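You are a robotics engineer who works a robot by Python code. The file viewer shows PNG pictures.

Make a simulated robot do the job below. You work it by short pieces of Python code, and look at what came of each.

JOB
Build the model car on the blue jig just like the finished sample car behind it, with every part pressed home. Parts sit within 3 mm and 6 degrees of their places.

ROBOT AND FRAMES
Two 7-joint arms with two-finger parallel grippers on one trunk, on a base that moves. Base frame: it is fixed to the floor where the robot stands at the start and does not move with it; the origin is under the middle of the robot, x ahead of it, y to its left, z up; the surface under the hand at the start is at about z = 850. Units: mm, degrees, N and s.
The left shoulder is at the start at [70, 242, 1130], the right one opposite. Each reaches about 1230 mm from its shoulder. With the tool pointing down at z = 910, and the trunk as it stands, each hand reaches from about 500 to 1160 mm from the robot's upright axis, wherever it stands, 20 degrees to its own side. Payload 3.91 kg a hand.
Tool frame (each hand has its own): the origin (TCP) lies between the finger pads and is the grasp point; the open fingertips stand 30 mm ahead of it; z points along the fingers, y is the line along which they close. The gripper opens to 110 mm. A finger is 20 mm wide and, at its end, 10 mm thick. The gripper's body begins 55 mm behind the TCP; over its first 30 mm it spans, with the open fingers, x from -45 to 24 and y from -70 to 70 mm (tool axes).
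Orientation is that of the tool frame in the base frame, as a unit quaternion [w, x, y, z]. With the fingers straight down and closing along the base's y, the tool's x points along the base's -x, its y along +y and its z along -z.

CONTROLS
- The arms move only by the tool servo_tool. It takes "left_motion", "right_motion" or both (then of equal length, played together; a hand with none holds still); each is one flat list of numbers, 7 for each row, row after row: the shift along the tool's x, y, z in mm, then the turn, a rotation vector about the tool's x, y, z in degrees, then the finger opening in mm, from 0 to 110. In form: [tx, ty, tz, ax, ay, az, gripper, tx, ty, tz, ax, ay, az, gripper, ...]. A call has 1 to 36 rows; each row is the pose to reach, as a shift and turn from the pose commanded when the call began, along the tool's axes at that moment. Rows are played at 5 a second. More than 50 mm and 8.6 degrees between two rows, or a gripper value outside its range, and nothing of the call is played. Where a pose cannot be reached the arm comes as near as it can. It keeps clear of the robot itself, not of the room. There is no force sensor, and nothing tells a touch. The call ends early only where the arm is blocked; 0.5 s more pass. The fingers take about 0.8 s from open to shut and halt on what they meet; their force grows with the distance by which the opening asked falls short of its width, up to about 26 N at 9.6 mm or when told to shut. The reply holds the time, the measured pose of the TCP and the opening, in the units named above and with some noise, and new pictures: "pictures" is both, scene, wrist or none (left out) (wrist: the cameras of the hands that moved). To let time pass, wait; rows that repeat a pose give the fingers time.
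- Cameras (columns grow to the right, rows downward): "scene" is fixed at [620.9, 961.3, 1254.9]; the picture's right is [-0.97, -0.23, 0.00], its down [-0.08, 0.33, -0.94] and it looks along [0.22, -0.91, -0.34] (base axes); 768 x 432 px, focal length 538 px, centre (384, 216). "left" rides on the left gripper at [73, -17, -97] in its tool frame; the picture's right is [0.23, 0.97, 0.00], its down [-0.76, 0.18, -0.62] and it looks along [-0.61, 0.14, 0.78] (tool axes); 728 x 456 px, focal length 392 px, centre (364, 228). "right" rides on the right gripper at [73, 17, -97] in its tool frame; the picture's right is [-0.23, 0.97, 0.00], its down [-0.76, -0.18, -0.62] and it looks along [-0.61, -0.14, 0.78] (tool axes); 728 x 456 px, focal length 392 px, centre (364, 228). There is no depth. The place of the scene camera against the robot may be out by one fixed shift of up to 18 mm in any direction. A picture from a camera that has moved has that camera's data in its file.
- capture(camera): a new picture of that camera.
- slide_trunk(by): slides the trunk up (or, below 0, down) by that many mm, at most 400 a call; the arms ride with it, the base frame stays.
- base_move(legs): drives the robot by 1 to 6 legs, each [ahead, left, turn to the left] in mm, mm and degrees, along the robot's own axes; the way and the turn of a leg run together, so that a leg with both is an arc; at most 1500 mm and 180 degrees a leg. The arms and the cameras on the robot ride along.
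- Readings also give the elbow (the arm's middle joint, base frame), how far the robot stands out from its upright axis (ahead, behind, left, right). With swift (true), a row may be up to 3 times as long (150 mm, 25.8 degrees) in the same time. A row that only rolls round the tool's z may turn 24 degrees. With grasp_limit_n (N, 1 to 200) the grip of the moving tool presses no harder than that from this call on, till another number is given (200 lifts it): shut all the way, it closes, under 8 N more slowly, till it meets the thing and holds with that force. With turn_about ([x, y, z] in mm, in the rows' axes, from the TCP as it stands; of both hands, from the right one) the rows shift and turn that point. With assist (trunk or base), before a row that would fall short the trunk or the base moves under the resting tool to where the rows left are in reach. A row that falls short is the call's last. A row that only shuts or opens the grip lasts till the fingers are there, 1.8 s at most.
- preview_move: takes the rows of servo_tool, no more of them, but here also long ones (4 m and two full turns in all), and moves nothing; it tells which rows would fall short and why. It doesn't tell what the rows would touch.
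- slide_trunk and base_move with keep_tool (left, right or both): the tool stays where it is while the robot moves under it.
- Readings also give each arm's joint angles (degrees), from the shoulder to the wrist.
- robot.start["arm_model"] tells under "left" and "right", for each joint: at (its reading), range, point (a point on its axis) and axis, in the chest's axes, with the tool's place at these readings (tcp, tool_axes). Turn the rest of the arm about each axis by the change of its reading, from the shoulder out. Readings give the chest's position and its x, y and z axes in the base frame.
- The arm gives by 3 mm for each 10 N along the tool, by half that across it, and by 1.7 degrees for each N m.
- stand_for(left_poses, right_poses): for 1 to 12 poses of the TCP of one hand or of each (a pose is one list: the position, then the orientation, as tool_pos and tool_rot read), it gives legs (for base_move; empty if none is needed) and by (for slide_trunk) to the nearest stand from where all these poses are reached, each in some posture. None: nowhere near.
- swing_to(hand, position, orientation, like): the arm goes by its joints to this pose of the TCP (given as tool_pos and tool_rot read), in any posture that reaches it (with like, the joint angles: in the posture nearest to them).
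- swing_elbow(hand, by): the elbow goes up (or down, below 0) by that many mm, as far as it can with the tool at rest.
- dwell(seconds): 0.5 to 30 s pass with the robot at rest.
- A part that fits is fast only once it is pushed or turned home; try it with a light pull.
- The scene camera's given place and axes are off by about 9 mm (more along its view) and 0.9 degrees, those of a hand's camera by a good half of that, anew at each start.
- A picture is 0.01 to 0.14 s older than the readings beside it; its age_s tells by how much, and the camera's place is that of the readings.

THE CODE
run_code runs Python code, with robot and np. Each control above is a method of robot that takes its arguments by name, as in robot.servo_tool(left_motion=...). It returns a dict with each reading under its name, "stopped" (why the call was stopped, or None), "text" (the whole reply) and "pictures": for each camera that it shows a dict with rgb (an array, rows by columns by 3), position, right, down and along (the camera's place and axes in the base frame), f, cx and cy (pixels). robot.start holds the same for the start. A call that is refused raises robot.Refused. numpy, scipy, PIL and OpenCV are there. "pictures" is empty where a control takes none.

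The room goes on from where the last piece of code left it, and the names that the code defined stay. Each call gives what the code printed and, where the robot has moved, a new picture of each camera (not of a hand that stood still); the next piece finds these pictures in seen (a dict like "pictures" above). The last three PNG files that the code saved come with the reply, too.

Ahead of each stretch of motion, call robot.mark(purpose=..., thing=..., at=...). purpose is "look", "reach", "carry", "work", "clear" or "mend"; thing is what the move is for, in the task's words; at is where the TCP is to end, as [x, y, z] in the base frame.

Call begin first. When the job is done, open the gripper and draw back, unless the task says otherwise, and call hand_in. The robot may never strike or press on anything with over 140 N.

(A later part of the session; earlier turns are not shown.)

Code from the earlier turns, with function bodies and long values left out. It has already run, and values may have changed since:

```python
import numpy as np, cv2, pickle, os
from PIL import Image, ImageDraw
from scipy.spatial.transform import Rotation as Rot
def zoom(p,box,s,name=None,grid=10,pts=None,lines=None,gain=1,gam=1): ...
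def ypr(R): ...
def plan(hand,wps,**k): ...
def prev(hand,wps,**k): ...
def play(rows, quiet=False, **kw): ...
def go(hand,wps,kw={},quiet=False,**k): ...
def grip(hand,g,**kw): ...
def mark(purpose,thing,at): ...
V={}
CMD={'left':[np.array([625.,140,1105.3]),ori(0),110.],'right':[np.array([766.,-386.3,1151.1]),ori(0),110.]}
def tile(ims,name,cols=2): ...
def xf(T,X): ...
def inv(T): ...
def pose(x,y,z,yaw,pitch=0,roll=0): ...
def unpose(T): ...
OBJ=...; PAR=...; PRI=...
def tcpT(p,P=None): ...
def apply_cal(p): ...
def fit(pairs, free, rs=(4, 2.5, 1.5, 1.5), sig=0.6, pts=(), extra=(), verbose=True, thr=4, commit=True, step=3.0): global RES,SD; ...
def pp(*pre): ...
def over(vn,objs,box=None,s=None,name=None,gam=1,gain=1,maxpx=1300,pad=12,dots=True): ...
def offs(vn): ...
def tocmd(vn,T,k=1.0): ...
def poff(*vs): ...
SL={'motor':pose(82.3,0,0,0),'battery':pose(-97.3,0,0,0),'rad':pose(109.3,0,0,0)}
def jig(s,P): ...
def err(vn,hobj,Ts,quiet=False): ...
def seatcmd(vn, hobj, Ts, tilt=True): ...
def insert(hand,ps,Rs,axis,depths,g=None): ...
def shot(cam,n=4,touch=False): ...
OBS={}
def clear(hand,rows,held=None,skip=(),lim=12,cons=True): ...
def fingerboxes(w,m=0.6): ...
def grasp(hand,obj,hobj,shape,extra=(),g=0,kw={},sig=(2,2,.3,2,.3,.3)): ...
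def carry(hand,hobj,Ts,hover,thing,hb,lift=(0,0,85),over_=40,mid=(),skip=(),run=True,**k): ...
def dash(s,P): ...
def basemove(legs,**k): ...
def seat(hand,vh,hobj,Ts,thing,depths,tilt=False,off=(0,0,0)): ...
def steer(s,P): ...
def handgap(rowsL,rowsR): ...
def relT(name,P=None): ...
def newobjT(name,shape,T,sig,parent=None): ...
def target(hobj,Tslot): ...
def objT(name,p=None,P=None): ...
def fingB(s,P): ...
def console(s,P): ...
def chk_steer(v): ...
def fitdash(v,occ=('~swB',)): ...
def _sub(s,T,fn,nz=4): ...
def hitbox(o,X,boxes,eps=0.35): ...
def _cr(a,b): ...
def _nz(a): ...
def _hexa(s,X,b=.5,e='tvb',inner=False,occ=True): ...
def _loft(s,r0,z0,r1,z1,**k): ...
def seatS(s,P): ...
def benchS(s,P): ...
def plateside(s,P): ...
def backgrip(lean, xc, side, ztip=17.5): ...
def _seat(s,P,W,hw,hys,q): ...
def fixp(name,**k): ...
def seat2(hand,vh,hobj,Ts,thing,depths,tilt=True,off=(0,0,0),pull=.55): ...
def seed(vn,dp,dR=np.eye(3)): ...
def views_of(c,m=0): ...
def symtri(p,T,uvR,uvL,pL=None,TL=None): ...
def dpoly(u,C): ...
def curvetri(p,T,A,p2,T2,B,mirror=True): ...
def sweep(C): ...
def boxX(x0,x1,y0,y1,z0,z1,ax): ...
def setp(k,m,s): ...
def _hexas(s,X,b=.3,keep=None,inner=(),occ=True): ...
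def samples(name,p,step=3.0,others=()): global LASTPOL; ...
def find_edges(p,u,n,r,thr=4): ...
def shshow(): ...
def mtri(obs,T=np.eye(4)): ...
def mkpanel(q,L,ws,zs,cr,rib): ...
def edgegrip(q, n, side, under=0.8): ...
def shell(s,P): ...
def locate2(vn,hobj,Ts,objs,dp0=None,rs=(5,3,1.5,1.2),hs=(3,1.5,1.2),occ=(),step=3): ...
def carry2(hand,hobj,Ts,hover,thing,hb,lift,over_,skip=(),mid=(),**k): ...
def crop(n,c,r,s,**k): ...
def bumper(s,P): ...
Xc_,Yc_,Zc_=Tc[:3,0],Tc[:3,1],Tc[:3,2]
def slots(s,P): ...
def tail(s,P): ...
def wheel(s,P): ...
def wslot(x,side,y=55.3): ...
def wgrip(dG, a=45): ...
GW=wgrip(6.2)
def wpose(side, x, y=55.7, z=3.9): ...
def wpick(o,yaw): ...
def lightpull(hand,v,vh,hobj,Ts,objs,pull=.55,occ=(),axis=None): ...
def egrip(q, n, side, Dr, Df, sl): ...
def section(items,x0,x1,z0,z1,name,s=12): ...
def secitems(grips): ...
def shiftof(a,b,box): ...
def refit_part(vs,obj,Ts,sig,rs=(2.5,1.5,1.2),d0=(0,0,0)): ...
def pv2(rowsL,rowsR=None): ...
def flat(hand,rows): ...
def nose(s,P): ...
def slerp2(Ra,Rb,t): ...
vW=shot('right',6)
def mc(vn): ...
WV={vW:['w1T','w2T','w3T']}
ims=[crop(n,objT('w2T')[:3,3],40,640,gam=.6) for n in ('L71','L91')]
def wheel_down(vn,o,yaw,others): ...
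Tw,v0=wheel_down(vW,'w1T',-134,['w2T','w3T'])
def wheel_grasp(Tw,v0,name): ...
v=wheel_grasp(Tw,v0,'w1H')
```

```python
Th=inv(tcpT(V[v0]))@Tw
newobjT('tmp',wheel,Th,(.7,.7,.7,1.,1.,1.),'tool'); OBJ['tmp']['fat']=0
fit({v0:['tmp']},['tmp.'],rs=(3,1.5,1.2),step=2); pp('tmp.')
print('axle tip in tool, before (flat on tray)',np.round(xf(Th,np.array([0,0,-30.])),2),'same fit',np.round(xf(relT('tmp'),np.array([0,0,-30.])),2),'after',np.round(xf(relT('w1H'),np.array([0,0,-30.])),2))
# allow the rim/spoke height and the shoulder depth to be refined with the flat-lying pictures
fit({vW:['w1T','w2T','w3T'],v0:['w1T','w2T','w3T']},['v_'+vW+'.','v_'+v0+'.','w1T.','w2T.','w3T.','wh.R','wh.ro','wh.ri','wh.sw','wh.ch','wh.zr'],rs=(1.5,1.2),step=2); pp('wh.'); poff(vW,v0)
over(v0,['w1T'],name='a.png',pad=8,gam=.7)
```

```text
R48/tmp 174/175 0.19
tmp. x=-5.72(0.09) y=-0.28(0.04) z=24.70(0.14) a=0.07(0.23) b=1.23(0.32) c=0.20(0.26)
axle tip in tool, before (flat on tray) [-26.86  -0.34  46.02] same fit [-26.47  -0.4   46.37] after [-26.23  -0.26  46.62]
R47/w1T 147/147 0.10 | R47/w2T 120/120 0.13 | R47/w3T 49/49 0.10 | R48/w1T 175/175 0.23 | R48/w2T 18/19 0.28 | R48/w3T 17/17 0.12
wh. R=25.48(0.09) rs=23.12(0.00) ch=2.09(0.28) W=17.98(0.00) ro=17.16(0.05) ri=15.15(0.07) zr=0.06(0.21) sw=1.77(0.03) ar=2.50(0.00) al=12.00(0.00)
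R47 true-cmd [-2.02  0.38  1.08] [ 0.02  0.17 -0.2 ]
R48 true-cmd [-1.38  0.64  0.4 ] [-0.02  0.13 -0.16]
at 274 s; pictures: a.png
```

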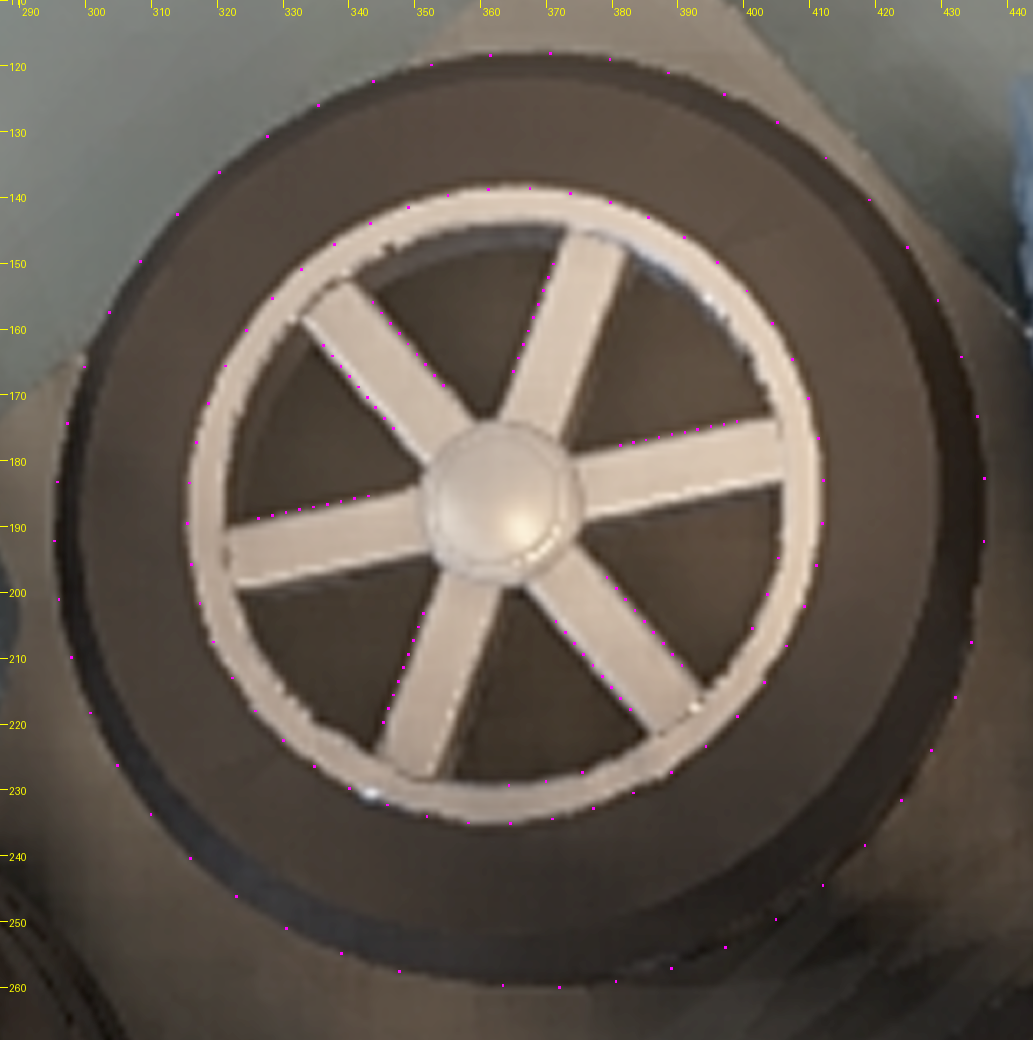

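```python
PAR['wh.ch']=2.4; PAR['wh.ri']=15.12
def wheel_fix(name,v):
    fixp(name,a=(PAR[name+'.a']*0,.5),b=(0.1,.15),c=(0,.3)); 
    for k in 'xyz': PRI[name+'.'+k]=(PAR[name+'.'+k],.5)
    fit({v:[name]},[name+'.'],rs=(1.5,1.2),step=2); pp(name+'.')
    print('pad corner in wheel frame',np.round(xf(inv(relT(name)),np.array([-10,0,30.])),2),'rot',np.round(unpose(inv(relT(name))@inv(GW))[3:],2))
wheel_fix('w1H',v); vg=v
OBS['car'][1].append((127,140,-49,49,-15,8))
WB=(-25.5,25.5,-25.5,25.5,-18,0)
def wheel_path(name,slot,mids,out=15,bias=np.array([-1.5,.6,.6])):
    Tt=target(name,SL[slot]); pT,RT=Tt[:3,3]-bias,Tt[:3,:3]; n=(objT('car')@SL[slot])[:3,2]
    p0,R0_,g=CMD['right']
    w=[(p0+[0,0,26],R0_,g,25)]+[(np.array(m,float),slerp2(R0_,RT,t),g) for m,t in mids]+[(pT+n*52+[0,0,14],RT,g),(pT+n*32,RT,g,25),(pT+n*out,RT,g,15)]
    pv=prev('right',w,blend=20); print(pv,np.round(pT,1),np.round(ypr(RT),1)); rows=plan('right',w,blend=20)
    k=[i for i,r in enumerate(rows) if np.linalg.norm(r[0]-p0)>24 and np.linalg.norm(r[0]-pT)>27]
    c=clear('right',[rows[i] for i in k],(name,WB,49),lim=20,cons=False); clear('right',[(pT+n*7.5,RT,58)],lim=20,cons=False)
    print('hand gap',np.round(min(handgap([tuple(CMD['left'])]*len(rows),rows))))
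    return rows,pT,RT,n
rows,pT,RT,nW=wheel_path('w1H','wFL',[((640,-345,965),.3),((750,-230,970),.75)])
for r in rows: print(np.round(xf(inv(objT('car')),r[0])),np.round(ypr(r[1])))
```

```text
R49/w1H 164/166 0.23
w1H. x=-5.53(0.09) y=-0.18(0.04) z=25.04(0.15) a=-0.13(0.22) b=0.22(0.14) c=0.10(0.21)
pad corner in wheel frame [ 0.19  0.31 -6.67] rot [-0.14 -0.02 -0.24]
(18, 'every row is in reach') [ 753.  -119.5  918.3] [165.8  45.1   0.2]
clearance (15 rows): {('held', 'tray'): (8.2, 0), ('camera', 'sample'): (3.0, 13), ('wrist', 'sample'): (15.1, 14), ('camera', 'pedestal'): (18.2, 14)}
clearance (1 rows): {('fingers', 'car'): (1.0, 0)}
hand gap 243.0
[403. -15.  12.] [-134.  -45.    0.]
[397. -11.  28.] [-137.  -43.   -2.]
[380.  -2.  39.] [-142.  -36.   -5.]
[364.   8.  48.] [-147.  -30.   -8.]
[347.  18.  57.] [-152.  -23.  -10.]
[329.  29.  63.] [-156.  -17.  -11.]
[307.  41.  65.] [-159.  -10.  -12.]
[285.  54.  66.] [-163.   -3.  -13.]
[263.  66.  66.] [-166.    4.  -12.]
[240.  79.  67.] [-169.   11.  -12.]
[218.  92.  68.] [-173.   17.  -11.]
[192. 104.  66.] [-177.   24.  -10.]
[163. 112.  56.] [179.  31.  -8.]
[131. 120.  45.] [174.  37.  -5.]
[100. 128.  34.] [168.  43.  -1.]
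[ 90. 117.  22.] [166.  45.   0.]
[ 90. 101.  17.] [166.  45.   0.]
[90. 94. 17.] [166.  45.   0.]
at 274 s; pictures: scene
```

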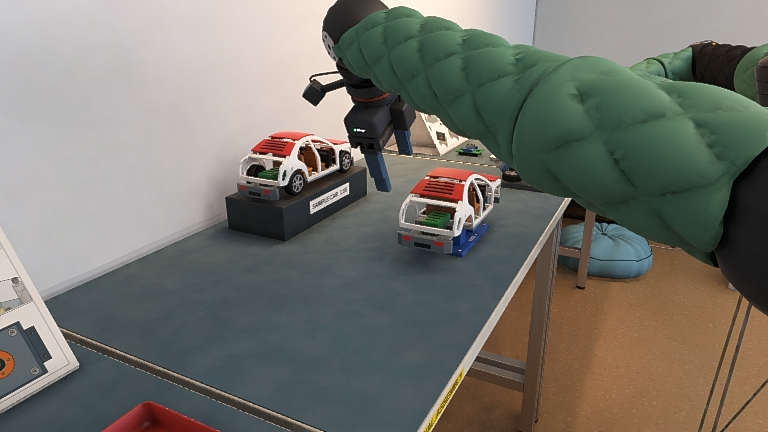

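```python
AX=(-3,3,-3,3,-30,-18)
def wheel_path(name,slot,mids,out=15,bias=np.array([-1.5,.6,.6]),lift=28):
    # mids: (TCP in the car frame, share of the turn)
    Tt=target(name,SL[slot]); pT,RT=Tt[:3,3]-bias,Tt[:3,:3]; n=(objT('car')@SL[slot])[:3,2]
    p0,R0_,g=CMD['right']
    w=[(p0+[0,0,lift],R0_,g,25)]+[(xf(objT('car'),np.array(m,float))-bias,slerp2(R0_,RT,t),g) for m,t in mids]+[(pT+n*35,RT,g,25),(pT+n*out,RT,g,15)]
    pv=prev('right',w,blend=12); print(pv,np.round(pT,1),np.round(ypr(RT),1)); rows=plan('right',w,blend=12)
    dense=[]
    for a,b in zip(rows,rows[1:]): dense+=[a,((a[0]+b[0])/2,slerp2(a[1],b[1],.5),g)]
    dense=[(r[0]+bias,r[1],r[2]) for r in dense]
    k=[r for r in dense if np.linalg.norm(r[0]-p0)>24]
    c=clear('right',k,(name,WB,49),lim=25,cons=False)
    clear('right',[r for r in k if np.linalg.norm((r[0]-Tt[:3,3])-n*((r[0]-Tt[:3,3])@n))>12],(name,AX,49),lim=12,cons=False)
    print('hand gap',np.round(min(handgap([tuple(CMD['left'])]*len(rows),rows))))
    return rows,pT,RT,n
rows,pT,RT,nW=wheel_path('w1H','wFL',[((330,30,62),.3),((185,104,52),.82),((125,115,30),.97)])
for r in rows: print(np.round(xf(inv(objT('car')),r[0])),np.round(ypr(r[1])))
```

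```text
(18, 'every row is in reach') [ 753.  -119.5  918.3] [165.8  45.1   0.2]
clearance (32 rows): {('fingers', 'tray'): (23.7, 0), ('held', 'tray'): (11.8, 0), ('fingers', 'car'): (10.6, 31), ('held', 'car'): (-0.7, 31), ('camera', 'sample'): (16.6, 26), ('wrist', 'sample'): (17.9, 28), ('camera', 'pedestal'): (20.9, 28)}
clearance (28 rows): {('held', 'tray'): (0.8, 0), ('held', 'car'): (4.5, 27)}
hand gap 243.0
[403. -15.  12.] [-134.  -45.    0.]
[396. -11.  31.] [-136.  -43.   -2.]
[378.   1.  39.] [-142.  -37.   -5.]
[360.  12.  48.] [-147.  -30.   -8.]
[342.  24.  56.] [-152.  -23.  -10.]
[323.  35.  61.] [-156.  -16.  -11.]
[302.  46.  59.] [-159.   -9.  -12.]
[281.  57.  58.] [-163.   -2.  -13.]
[261.  67.  57.] [-166.    5.  -12.]
[240.  78.  55.] [-170.   12.  -12.]
[219.  88.  54.] [-174.   19.  -11.]
[198.  99.  52.] [-178.   25.   -9.]
[174. 108.  47.] [178.  32.  -7.]
[144. 113.  36.] [172.  39.  -4.]
[117. 116.  26.] [168.  43.  -1.]
[ 96. 113.  19.] [166.  45.   0.]
[ 90. 101.  17.] [166.  45.   0.]
[90. 94. 17.] [166.  45.   0.]
at 274 s; pictures: scene
```

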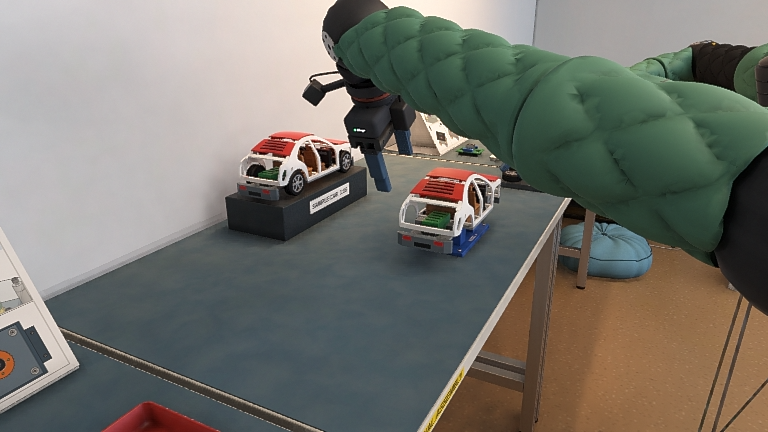

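```python
rows,pT,RT,nW=wheel_path('w1H','wFL',[((330,30,62),.3),((185,104,52),.82),((125,115,30),.97)],out=20)
mark('carry','wheel',pT); play({'right':rows}); vh=shot('right',6)
Image.fromarray(V[vh]['rgb'].astype(np.uint8)).resize((1456,912),Image.LANCZOS).save('a.png')
```

```text
(18, 'every row is in reach') [ 753.  -119.5  918.3] [165.8  45.1   0.2]
clearance (32 rows): {('fingers', 'tray'): (23.4, 0), ('held', 'tray'): (11.6, 0), ('held', 'car'): (4.2, 31), ('fingers', 'car'): (15.5, 31), ('camera', 'sample'): (17.0, 26), ('wrist', 'sample'): (20.5, 29), ('camera', 'pedestal'): (22.1, 28)}
clearance (28 rows): {('held', 'tray'): (0.6, 0), ('held', 'car'): (5.2, 27)}
hand gap 245.0
right at [ 772.2 -121.1  918.9] ypr [165.66  44.72   0.44] w 49.1 | meas-cmd [-0.16  3.23  0.58] [-0.24 -0.33  0.01] q [87.0, 33.6, -92.7, 83.3, -51.6, 104.4, 67.6]
at 278 s; pictures: scene, right, a.png
```

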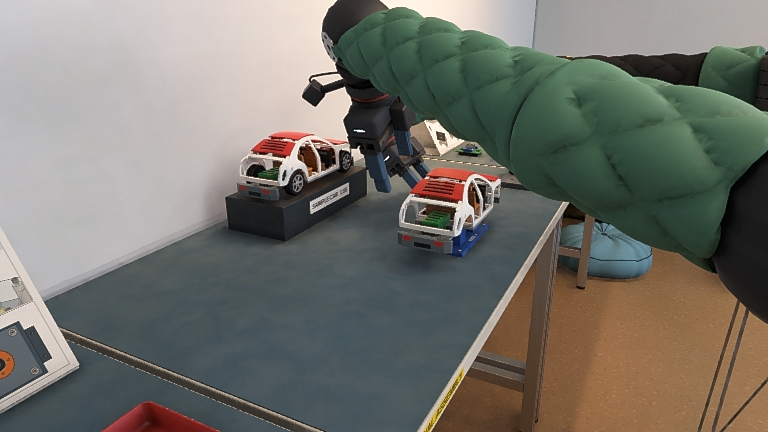

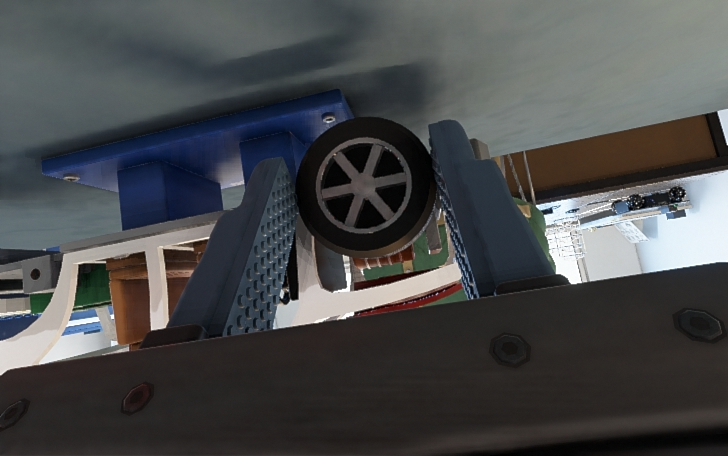

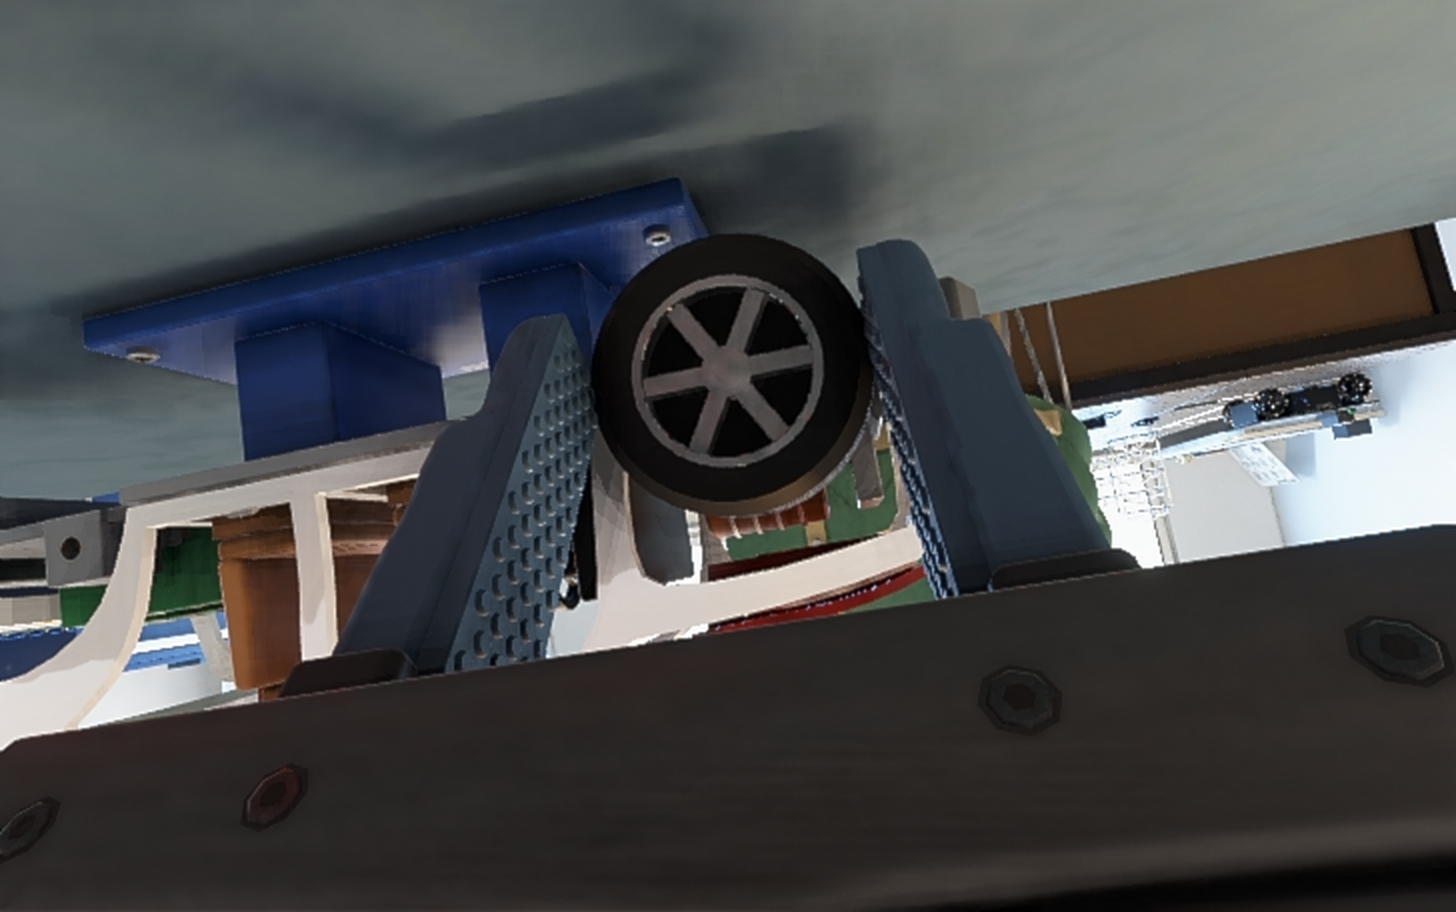

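```python
a=V[vg]['rgb'].astype(np.float32); b=V[vh]['rgb'].astype(np.float32)
print('in-hand image shift',shiftof(a,b,(322,145,406,228)))
seed(vh,mc(vh)[0],Rot.from_rotvec(mc(vh)[1],degrees=True).as_matrix())
WO=['car','jig','shC','fbC','hdC']; WOc=['~daC','~srC','~slC','~beC','~moC','~btC','~raC']
fit({vh:WO+['~w1H']+WOc},['v_'+vh+'.'],rs=(5,3,2,1.5,1.2),step=2); poff(vh)
e=err(vh,'w1H',SL['wFL'])
over(vh,WO+['w1H'],name='a.png',box=(0,70,270,380),gam=.7); over(vh,WO+['w1H'],name='b.png',box=(230,70,520,350),gam=.7)
```

```text
in-hand image shift [ 0.14 -0.26]
R50/car 73/107 0.47 | R50/jig 152/164 0.45 | R50/shC 269/312 0.28 | R50/fbC 3/3 0.43 | R50/hdC 7/9 0.37
R50 true-cmd [ 1.48  2.47 -1.55] [0.05 0.27 0.06]
R50 part in slot frame [-2.520e+00  2.050e+00  2.237e+01 -2.000e-02 -6.000e-02 -2.800e-01]
at 278 s; pictures: a.png, b.png
```

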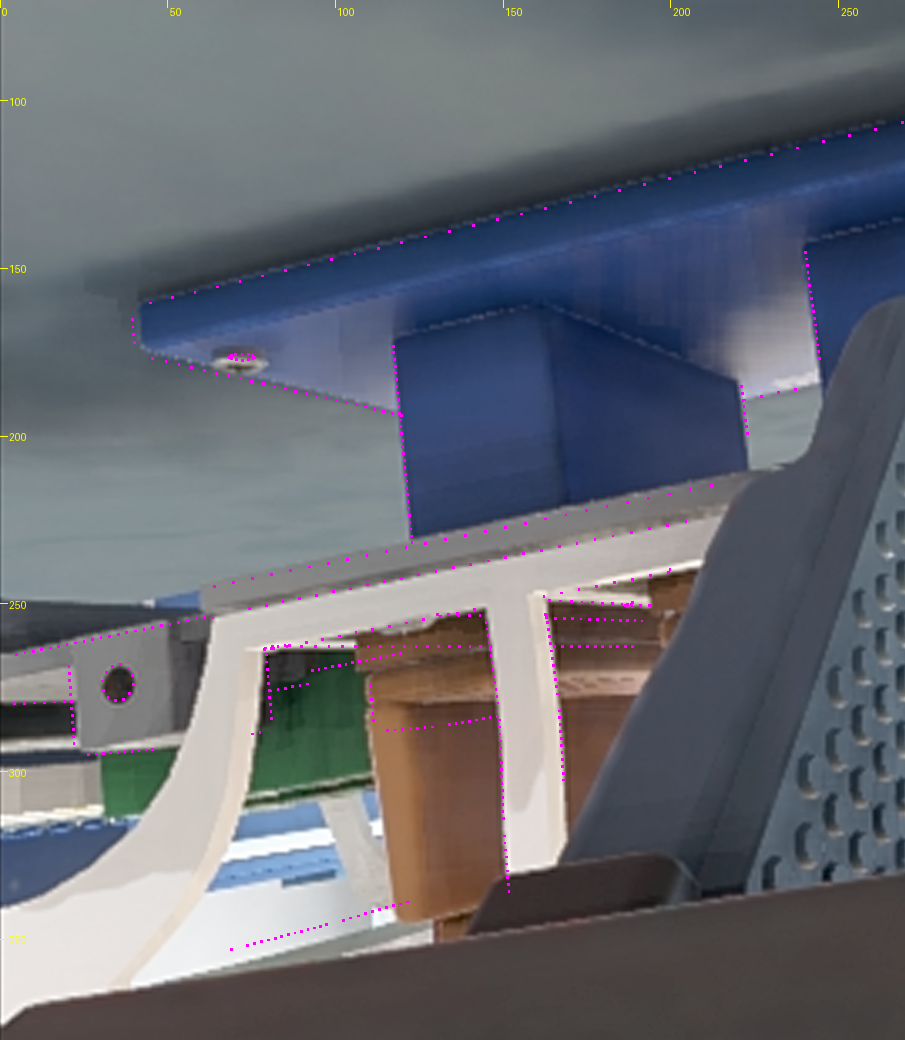

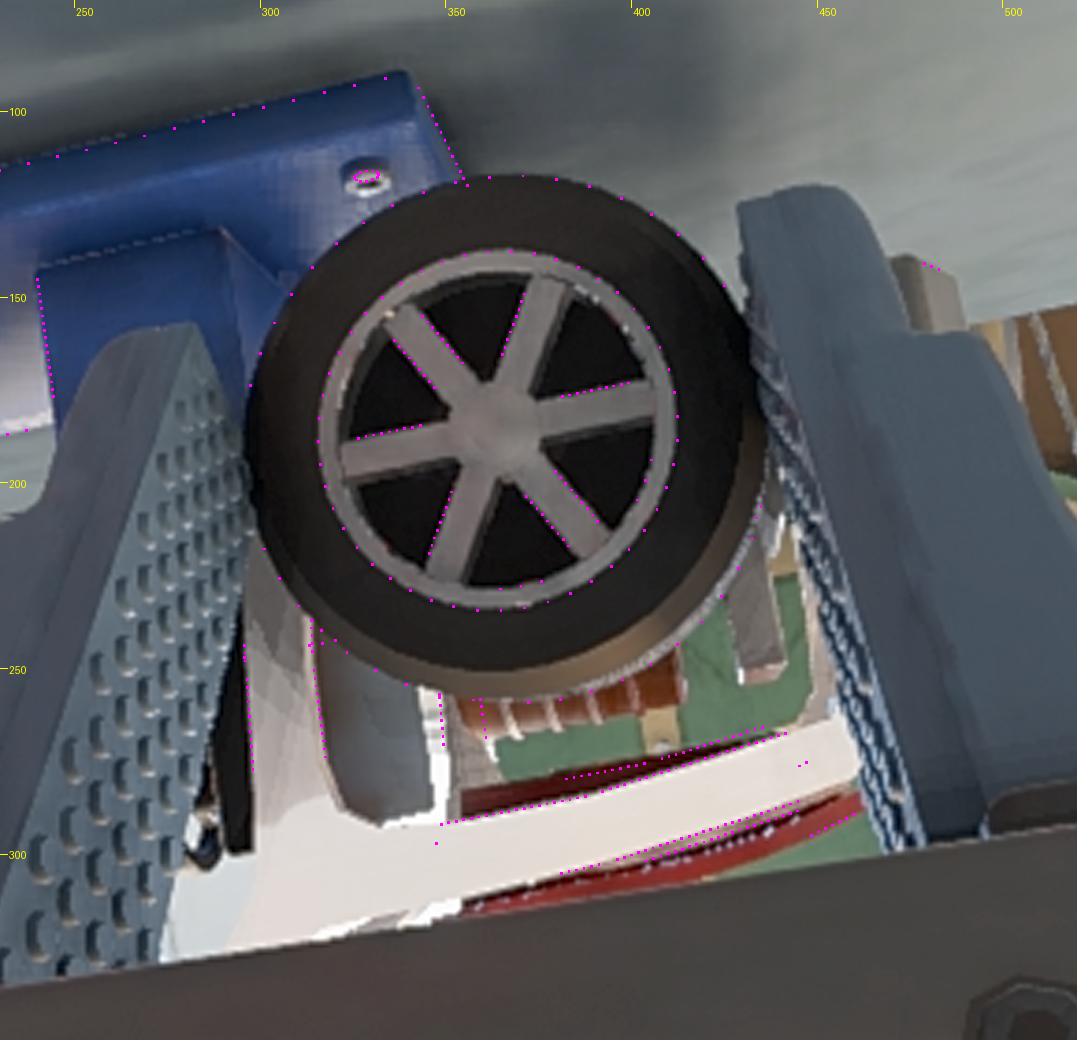

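```python
kv={k:PAR[k] for k in PAR if k.startswith('v_%s.'%vh)}
def tip_err(vn,name,slot): return xf(inv(objT('car')@SL[slot])@tcpT(V[vn])@relT(name),np.array([0,0,-30.]))
for objs in (['shC'],['car','jig'],['shC','car'],['shC','jig'],WO):
    for k in kv: PAR[k]=kv[k]
    apply_cal(V[vh])
    fit({vh:objs+['~'+o for o in WO if o not in objs]+['~w1H']+WOc},['v_'+vh+'.'],rs=(2.5,1.5,1.2),step=2); poff(vh); print('   tip',np.round(tip_err(vh,'w1H','wFL'),2))
over(vh,['car','shC'],name='a.png',box=(5,235,125,305),gam=.8)
```

```text
R50/shC 256/307 0.19
R50 true-cmd [ 0.99  2.56 -1.13] [-0.14 -0.12 -0.19]
   tip [-2.65  1.88 -8.02]
R50/car 93/109 0.33 | R50/jig 150/165 0.35
R50 true-cmd [ 1.04  2.11 -0.17] [-0.11 -0.15 -0.06]
   tip [-2.12  0.93 -7.86]
R50/shC 261/309 0.23 | R50/car 81/110 0.42
R50 true-cmd [ 1.3   2.41 -1.26] [-0.03 -0.04 -0.11]
   tip [-2.53  1.91 -7.71]
R50/shC 269/312 0.23 | R50/jig 151/164 0.45
R50 true-cmd [ 1.41  2.58 -1.45] [-0.05  0.21  0.08]
   tip [-2.53  1.88 -7.71]
R50/car 73/107 0.45 | R50/jig 152/164 0.46 | R50/shC 268/312 0.28 | R50/fbC 3/3 0.38 | R50/hdC 7/9 0.37
R50 true-cmd [ 1.45  2.47 -1.55] [0.04 0.28 0.04]
   tip [-2.49  1.9  -7.67]
at 278 s; pictures: a.png
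```

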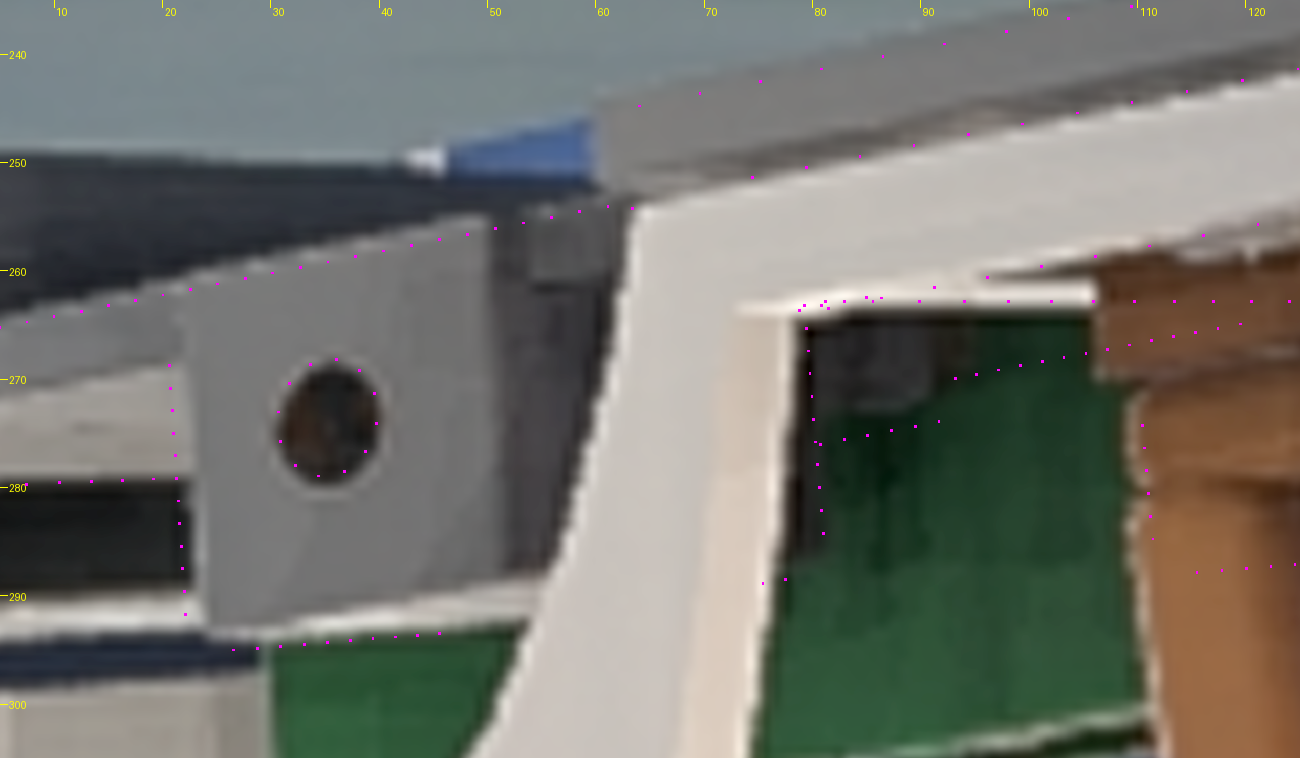

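```python
pp('shC.','shS.')
for k in ('wFL','wRL','wFR','wRR'): SL[k][2,3]=4.1
ps,Rs=seatcmd(vh,'w1H',SL['wFL'],tilt=False); ps=ps-Xc_*.1-Zc_*.15; print(np.round(ps,2),np.round(ypr(Rs),2),np.round(ypr(CMD['right'][1]),2))
mark('work','wheel',ps); insert('right',ps,Rs,-nW,[19,16,13.5,11.2,9.5])
v=shot('right',6,touch=True)
seed(v,*offs(vh))
fit({v:WO+['~w1H']+WOc},['v_'+v+'.'],rs=(4,2,1.5,1.2),step=2); poff(v)
e=err(v,'w1H',SL['wFL']); print('tip',np.round(tip_err(v,'w1H','wFL'),2))
a=V[vh]['rgb'].astype(np.float32); b=V[v]['rgb'].astype(np.float32); print('in-hand image shift',shiftof(a,b,(322,145,406,228)))
over(v,WO+['w1H'],name='a.png',box=(0,60,520,370),gam=.7)
```

```text
shC. x=-1.50(0.00) y=-0.10(0.00) z=0.00(0.00) a=0.00(0.00) b=0.00(0.00) c=0.00(0.00)
shS. x=-1.69(0.00) y=0.00(0.00) z=0.00(0.00) a=0.00(0.00) b=0.00(0.00) c=0.00(0.00)
[ 750.1  -121.25  920.37] [165.83  45.1    0.18] [165.81  45.1    0.22]
right at [ 760.2 -120.1  920. ] ypr [165.29  45.22   0.65] w 49.1 | meas-cmd [ 0.88  3.46 -0.39] [-0.3  0.2 -0.2] q [87.1, 34.5, -93.1, 85.5, -51.2, 103.5, 68.8]
R51/car 55/82 0.57 | R51/jig 176/194 0.39 | R51/shC 314/381 0.23 | R51/fbC 10/10 0.19 | R51/hdC 14/17 0.33
R51 true-cmd [ 1.65  2.51 -1.79] [-0.2   0.78 -0.04]
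R51 part in slot frame [-0.14  0.23  9.58 -0.36  0.04 -0.71]
tip [ -0.16  -0.14 -20.42]
in-hand image shift [-0.   -0.03]
at 279 s; pictures: scene, right, a.png
```

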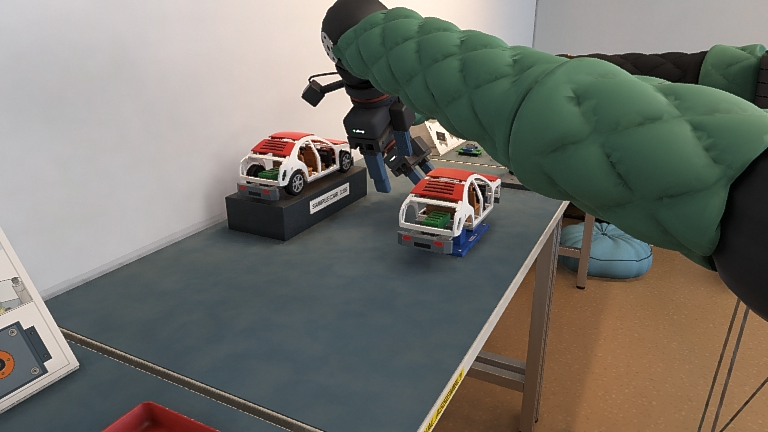

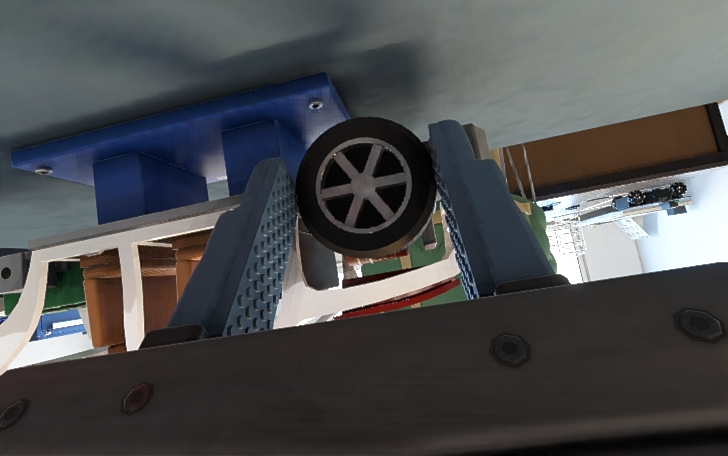

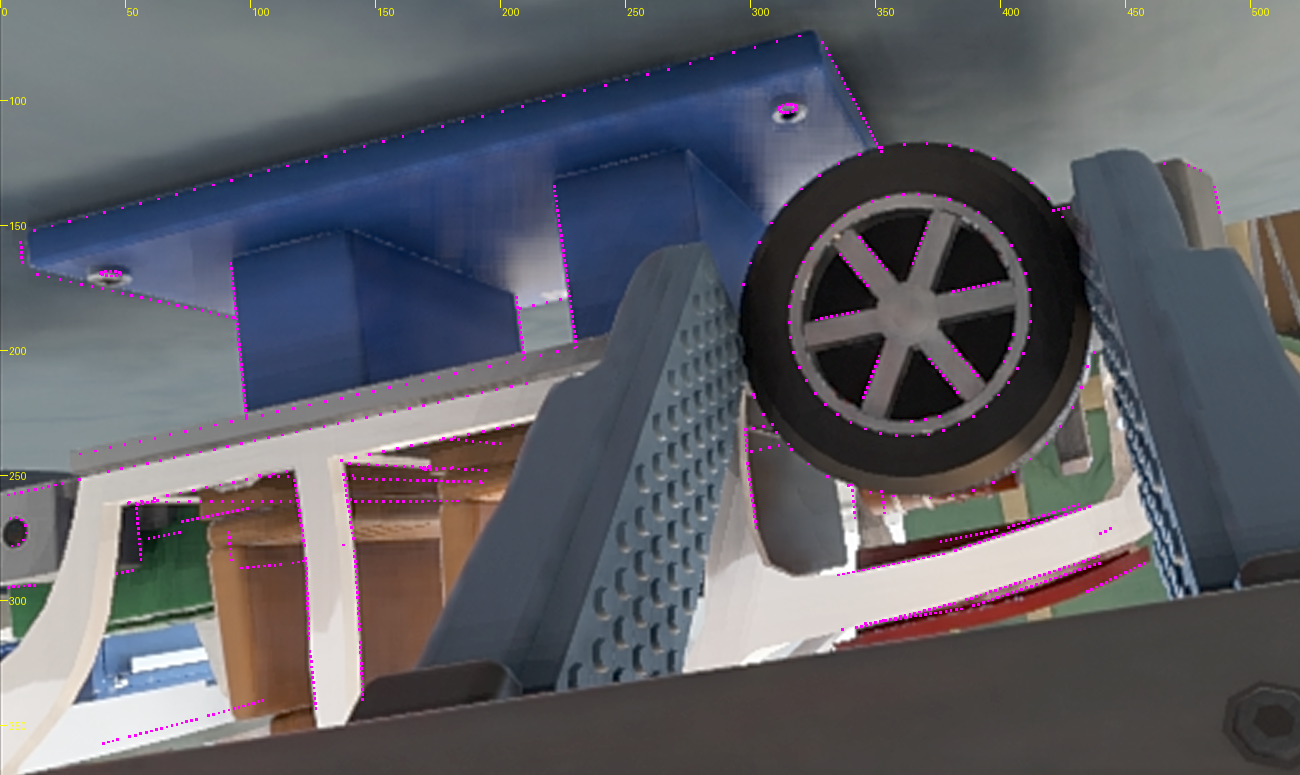

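```python
vh2=v; g=CMD['right'][2]
play({'right':[(ps+nW*8.4+Xc_*.5,Rs,g),(ps+nW*7.5+Xc_*1.3,Rs,g)]})
v=shot('right',6,touch=True)
seed(v,*offs(vh2))
fit({v:WO+['~w1H']+WOc},['v_'+v+'.'],rs=(4,2,1.5,1.2),step=2); poff(v)
e=err(v,'w1H',SL['wFL']); print('tip',np.round(tip_err(v,'w1H','wFL'),2))
a=V[vh]['rgb'].astype(np.float32); b=V[v]['rgb'].astype(np.float32); print('in-hand image shift',shiftof(a,b,(322,145,406,228)))
print('deflection in car frame',np.round(objT('car')[:3,:3].T@(offs(v)[0]-offs(vh2)[0]),2))
```

```text
right at [ 756.  -120.6  920.4] ypr [165.22  45.01   0.53] w 49.1 | meas-cmd [-1.06  3.73  0.01] [-0.26 -0.02 -0.36] q [87.0, 34.8, -93.0, 86.1, -51.2, 103.1, 69.1]
R52/car 44/74 0.42 | R52/jig 181/199 0.34 | R52/shC 314/381 0.27 | R52/fbC 11/11 0.22 | R52/hdC 14/17 0.37
R52 true-cmd [ 1.02  3.84 -1.73] [-0.13  0.67 -0.27]
R52 part in slot frame [-0.08  0.21  6.67 -0.26  0.27 -0.61]
tip [ -0.22  -0.12 -23.33]
in-hand image shift [-0.05 -0.01]
deflection in car frame [-1.13 -0.94  0.06]
at 280 s; pictures: scene
```

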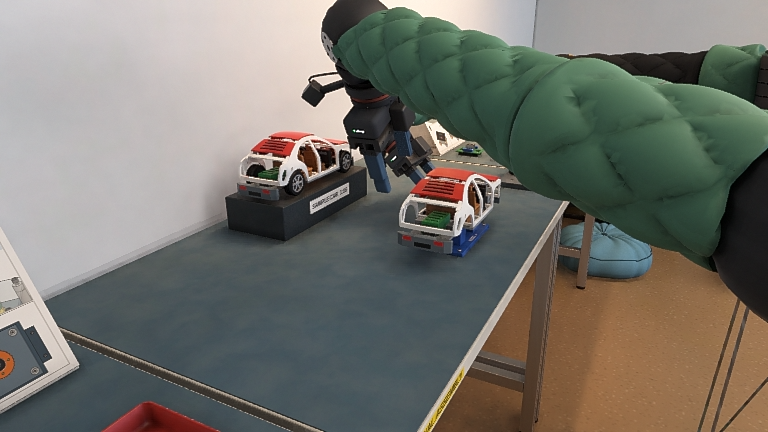

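```python
vg2=v
mark('work','wheel',ps+nW*7)
play({'right':[(ps+nW*7.8,Rs,g),(ps+nW*7.8,Rs,54),(ps+nW*17.5+Zc_*.7,Rs,54)]})
v=shot('right',6)
seed(v,*offs(vh2))
newobjT('wFL',wheel,SL['wFL']@pose(0,0,7,0),(1.5,1.5,1.5,3,3,3),'car'); OBJ['wFL']['fat']=0
fit({v:WO+['~wFL']+WOc},['v_'+v+'.'],rs=(4,2,1.5,1.2),step=2); poff(v)
fit({v:['wFL']},['wFL.'],rs=(4,2,1.5,1.2),step=2); print(np.round(unpose(inv(SL['wFL'])@relT('wFL')),2))
print('pad corner in slot frame',np.round(xf(inv(objT('car')@SL['wFL'])@tcpT(V[v]),np.array([-10,0,30.])),2))
over(v,WO+['wFL'],name='a.png',box=(200,60,520,330),gam=.7)
```

```text
right at [ 766.1 -124.   920.9] ypr [165.6   45.41   0.17] w 53.9 | meas-cmd [-0.97  1.5  -0.21] [ 0.08  0.3  -0.24] q [86.9, 34.4, -92.8, 84.3, -51.2, 103.9, 67.8]
R53/car 68/110 0.53 | R53/jig 160/186 0.42 | R53/shC 308/398 0.22 | R53/hdC 19/23 0.21
R53 true-cmd [ 0.5   0.89 -2.23] [ 0.13  0.48 -0.12]
R53/wFL 57/156 0.28
[ 0.42  0.71  8.62  0.43  0.47 -5.35]
pad corner in slot frame [ 1.76  0.3  10.24]
at 282 s; pictures: scene, right, a.png
```

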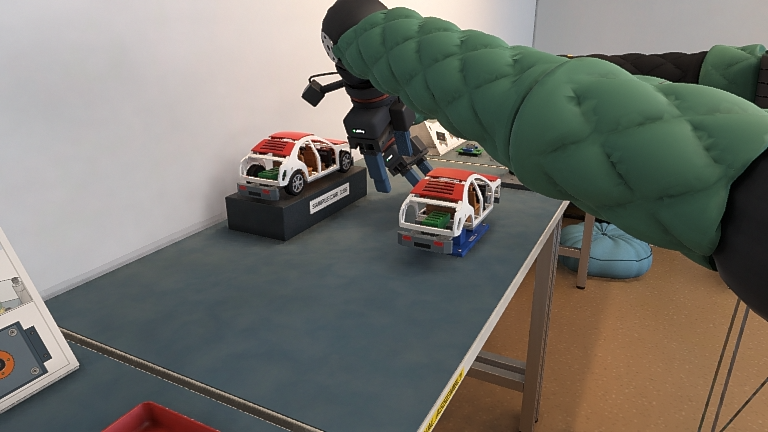

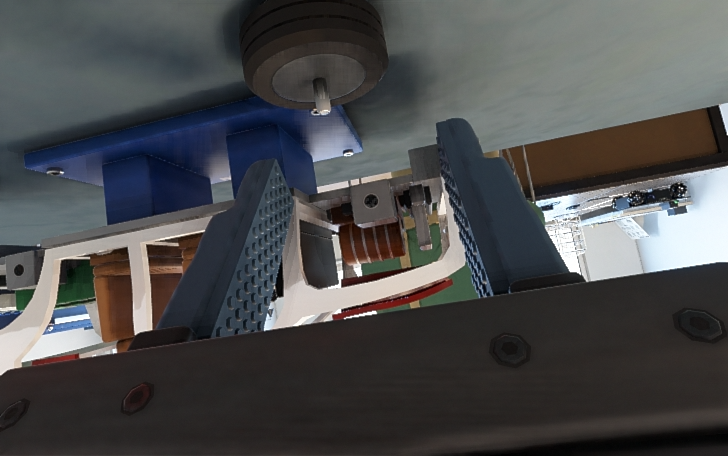

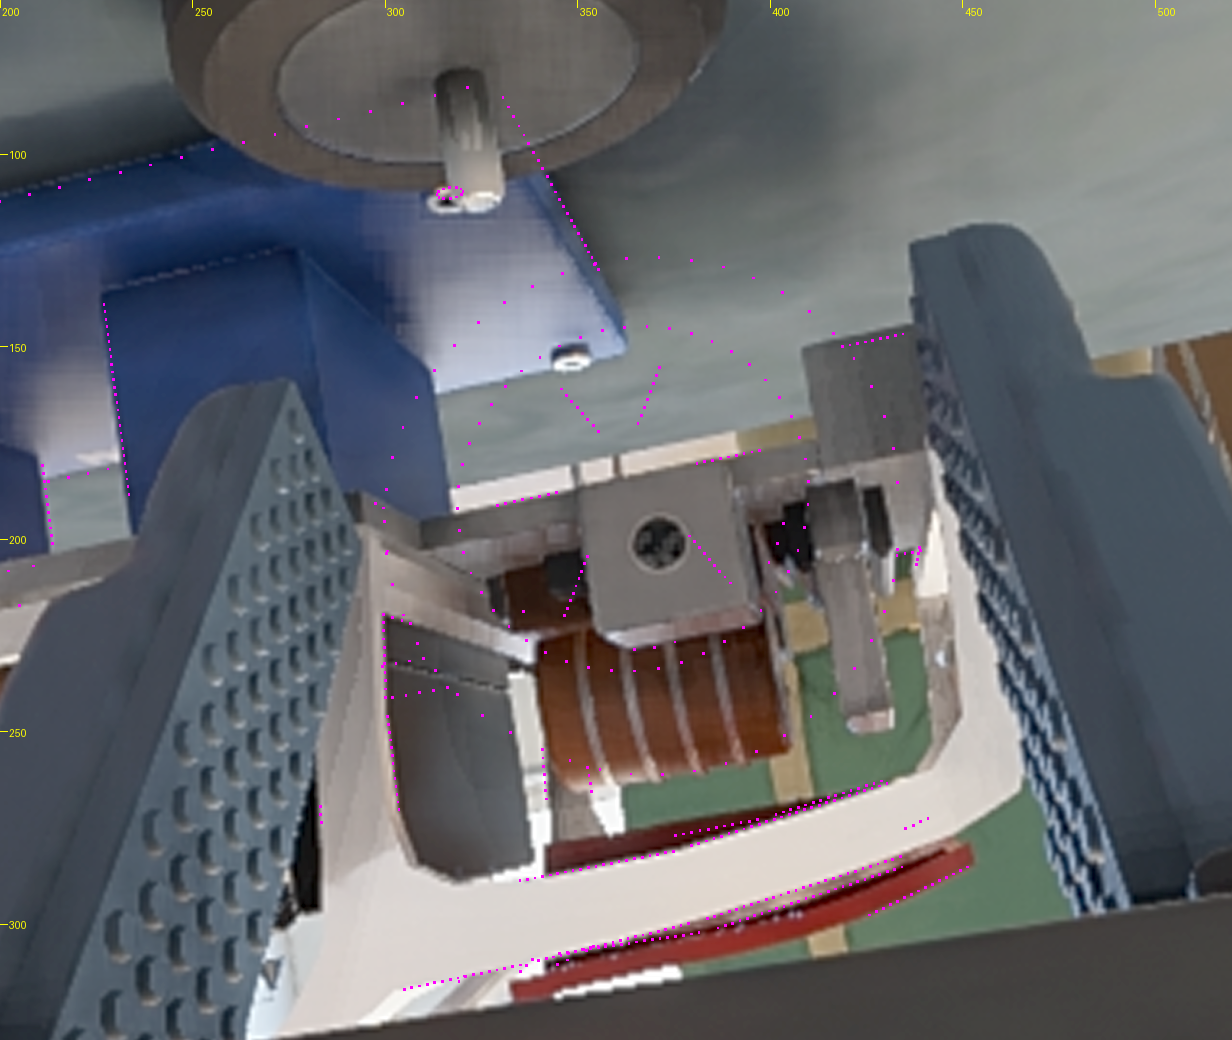

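```python
vD=v; vDL=shot('left',4); vDS=shot('scene',4)
ims=[zoom(V[vD],(295,60,350,125),10,gam=.8),zoom(V[vD],(345,170,405,235),10,gam=.7)]
tile(ims,'a.png',cols=2)
Image.fromarray(V[vDL]['rgb'].astype(np.uint8)).resize((1456,912),Image.LANCZOS).save('b.png')
zoom(V[vD],(230,0,400,125),7,name='c.png',gam=.6)
```

```text
at 282 s; pictures: a.png, b.png, c.png
```

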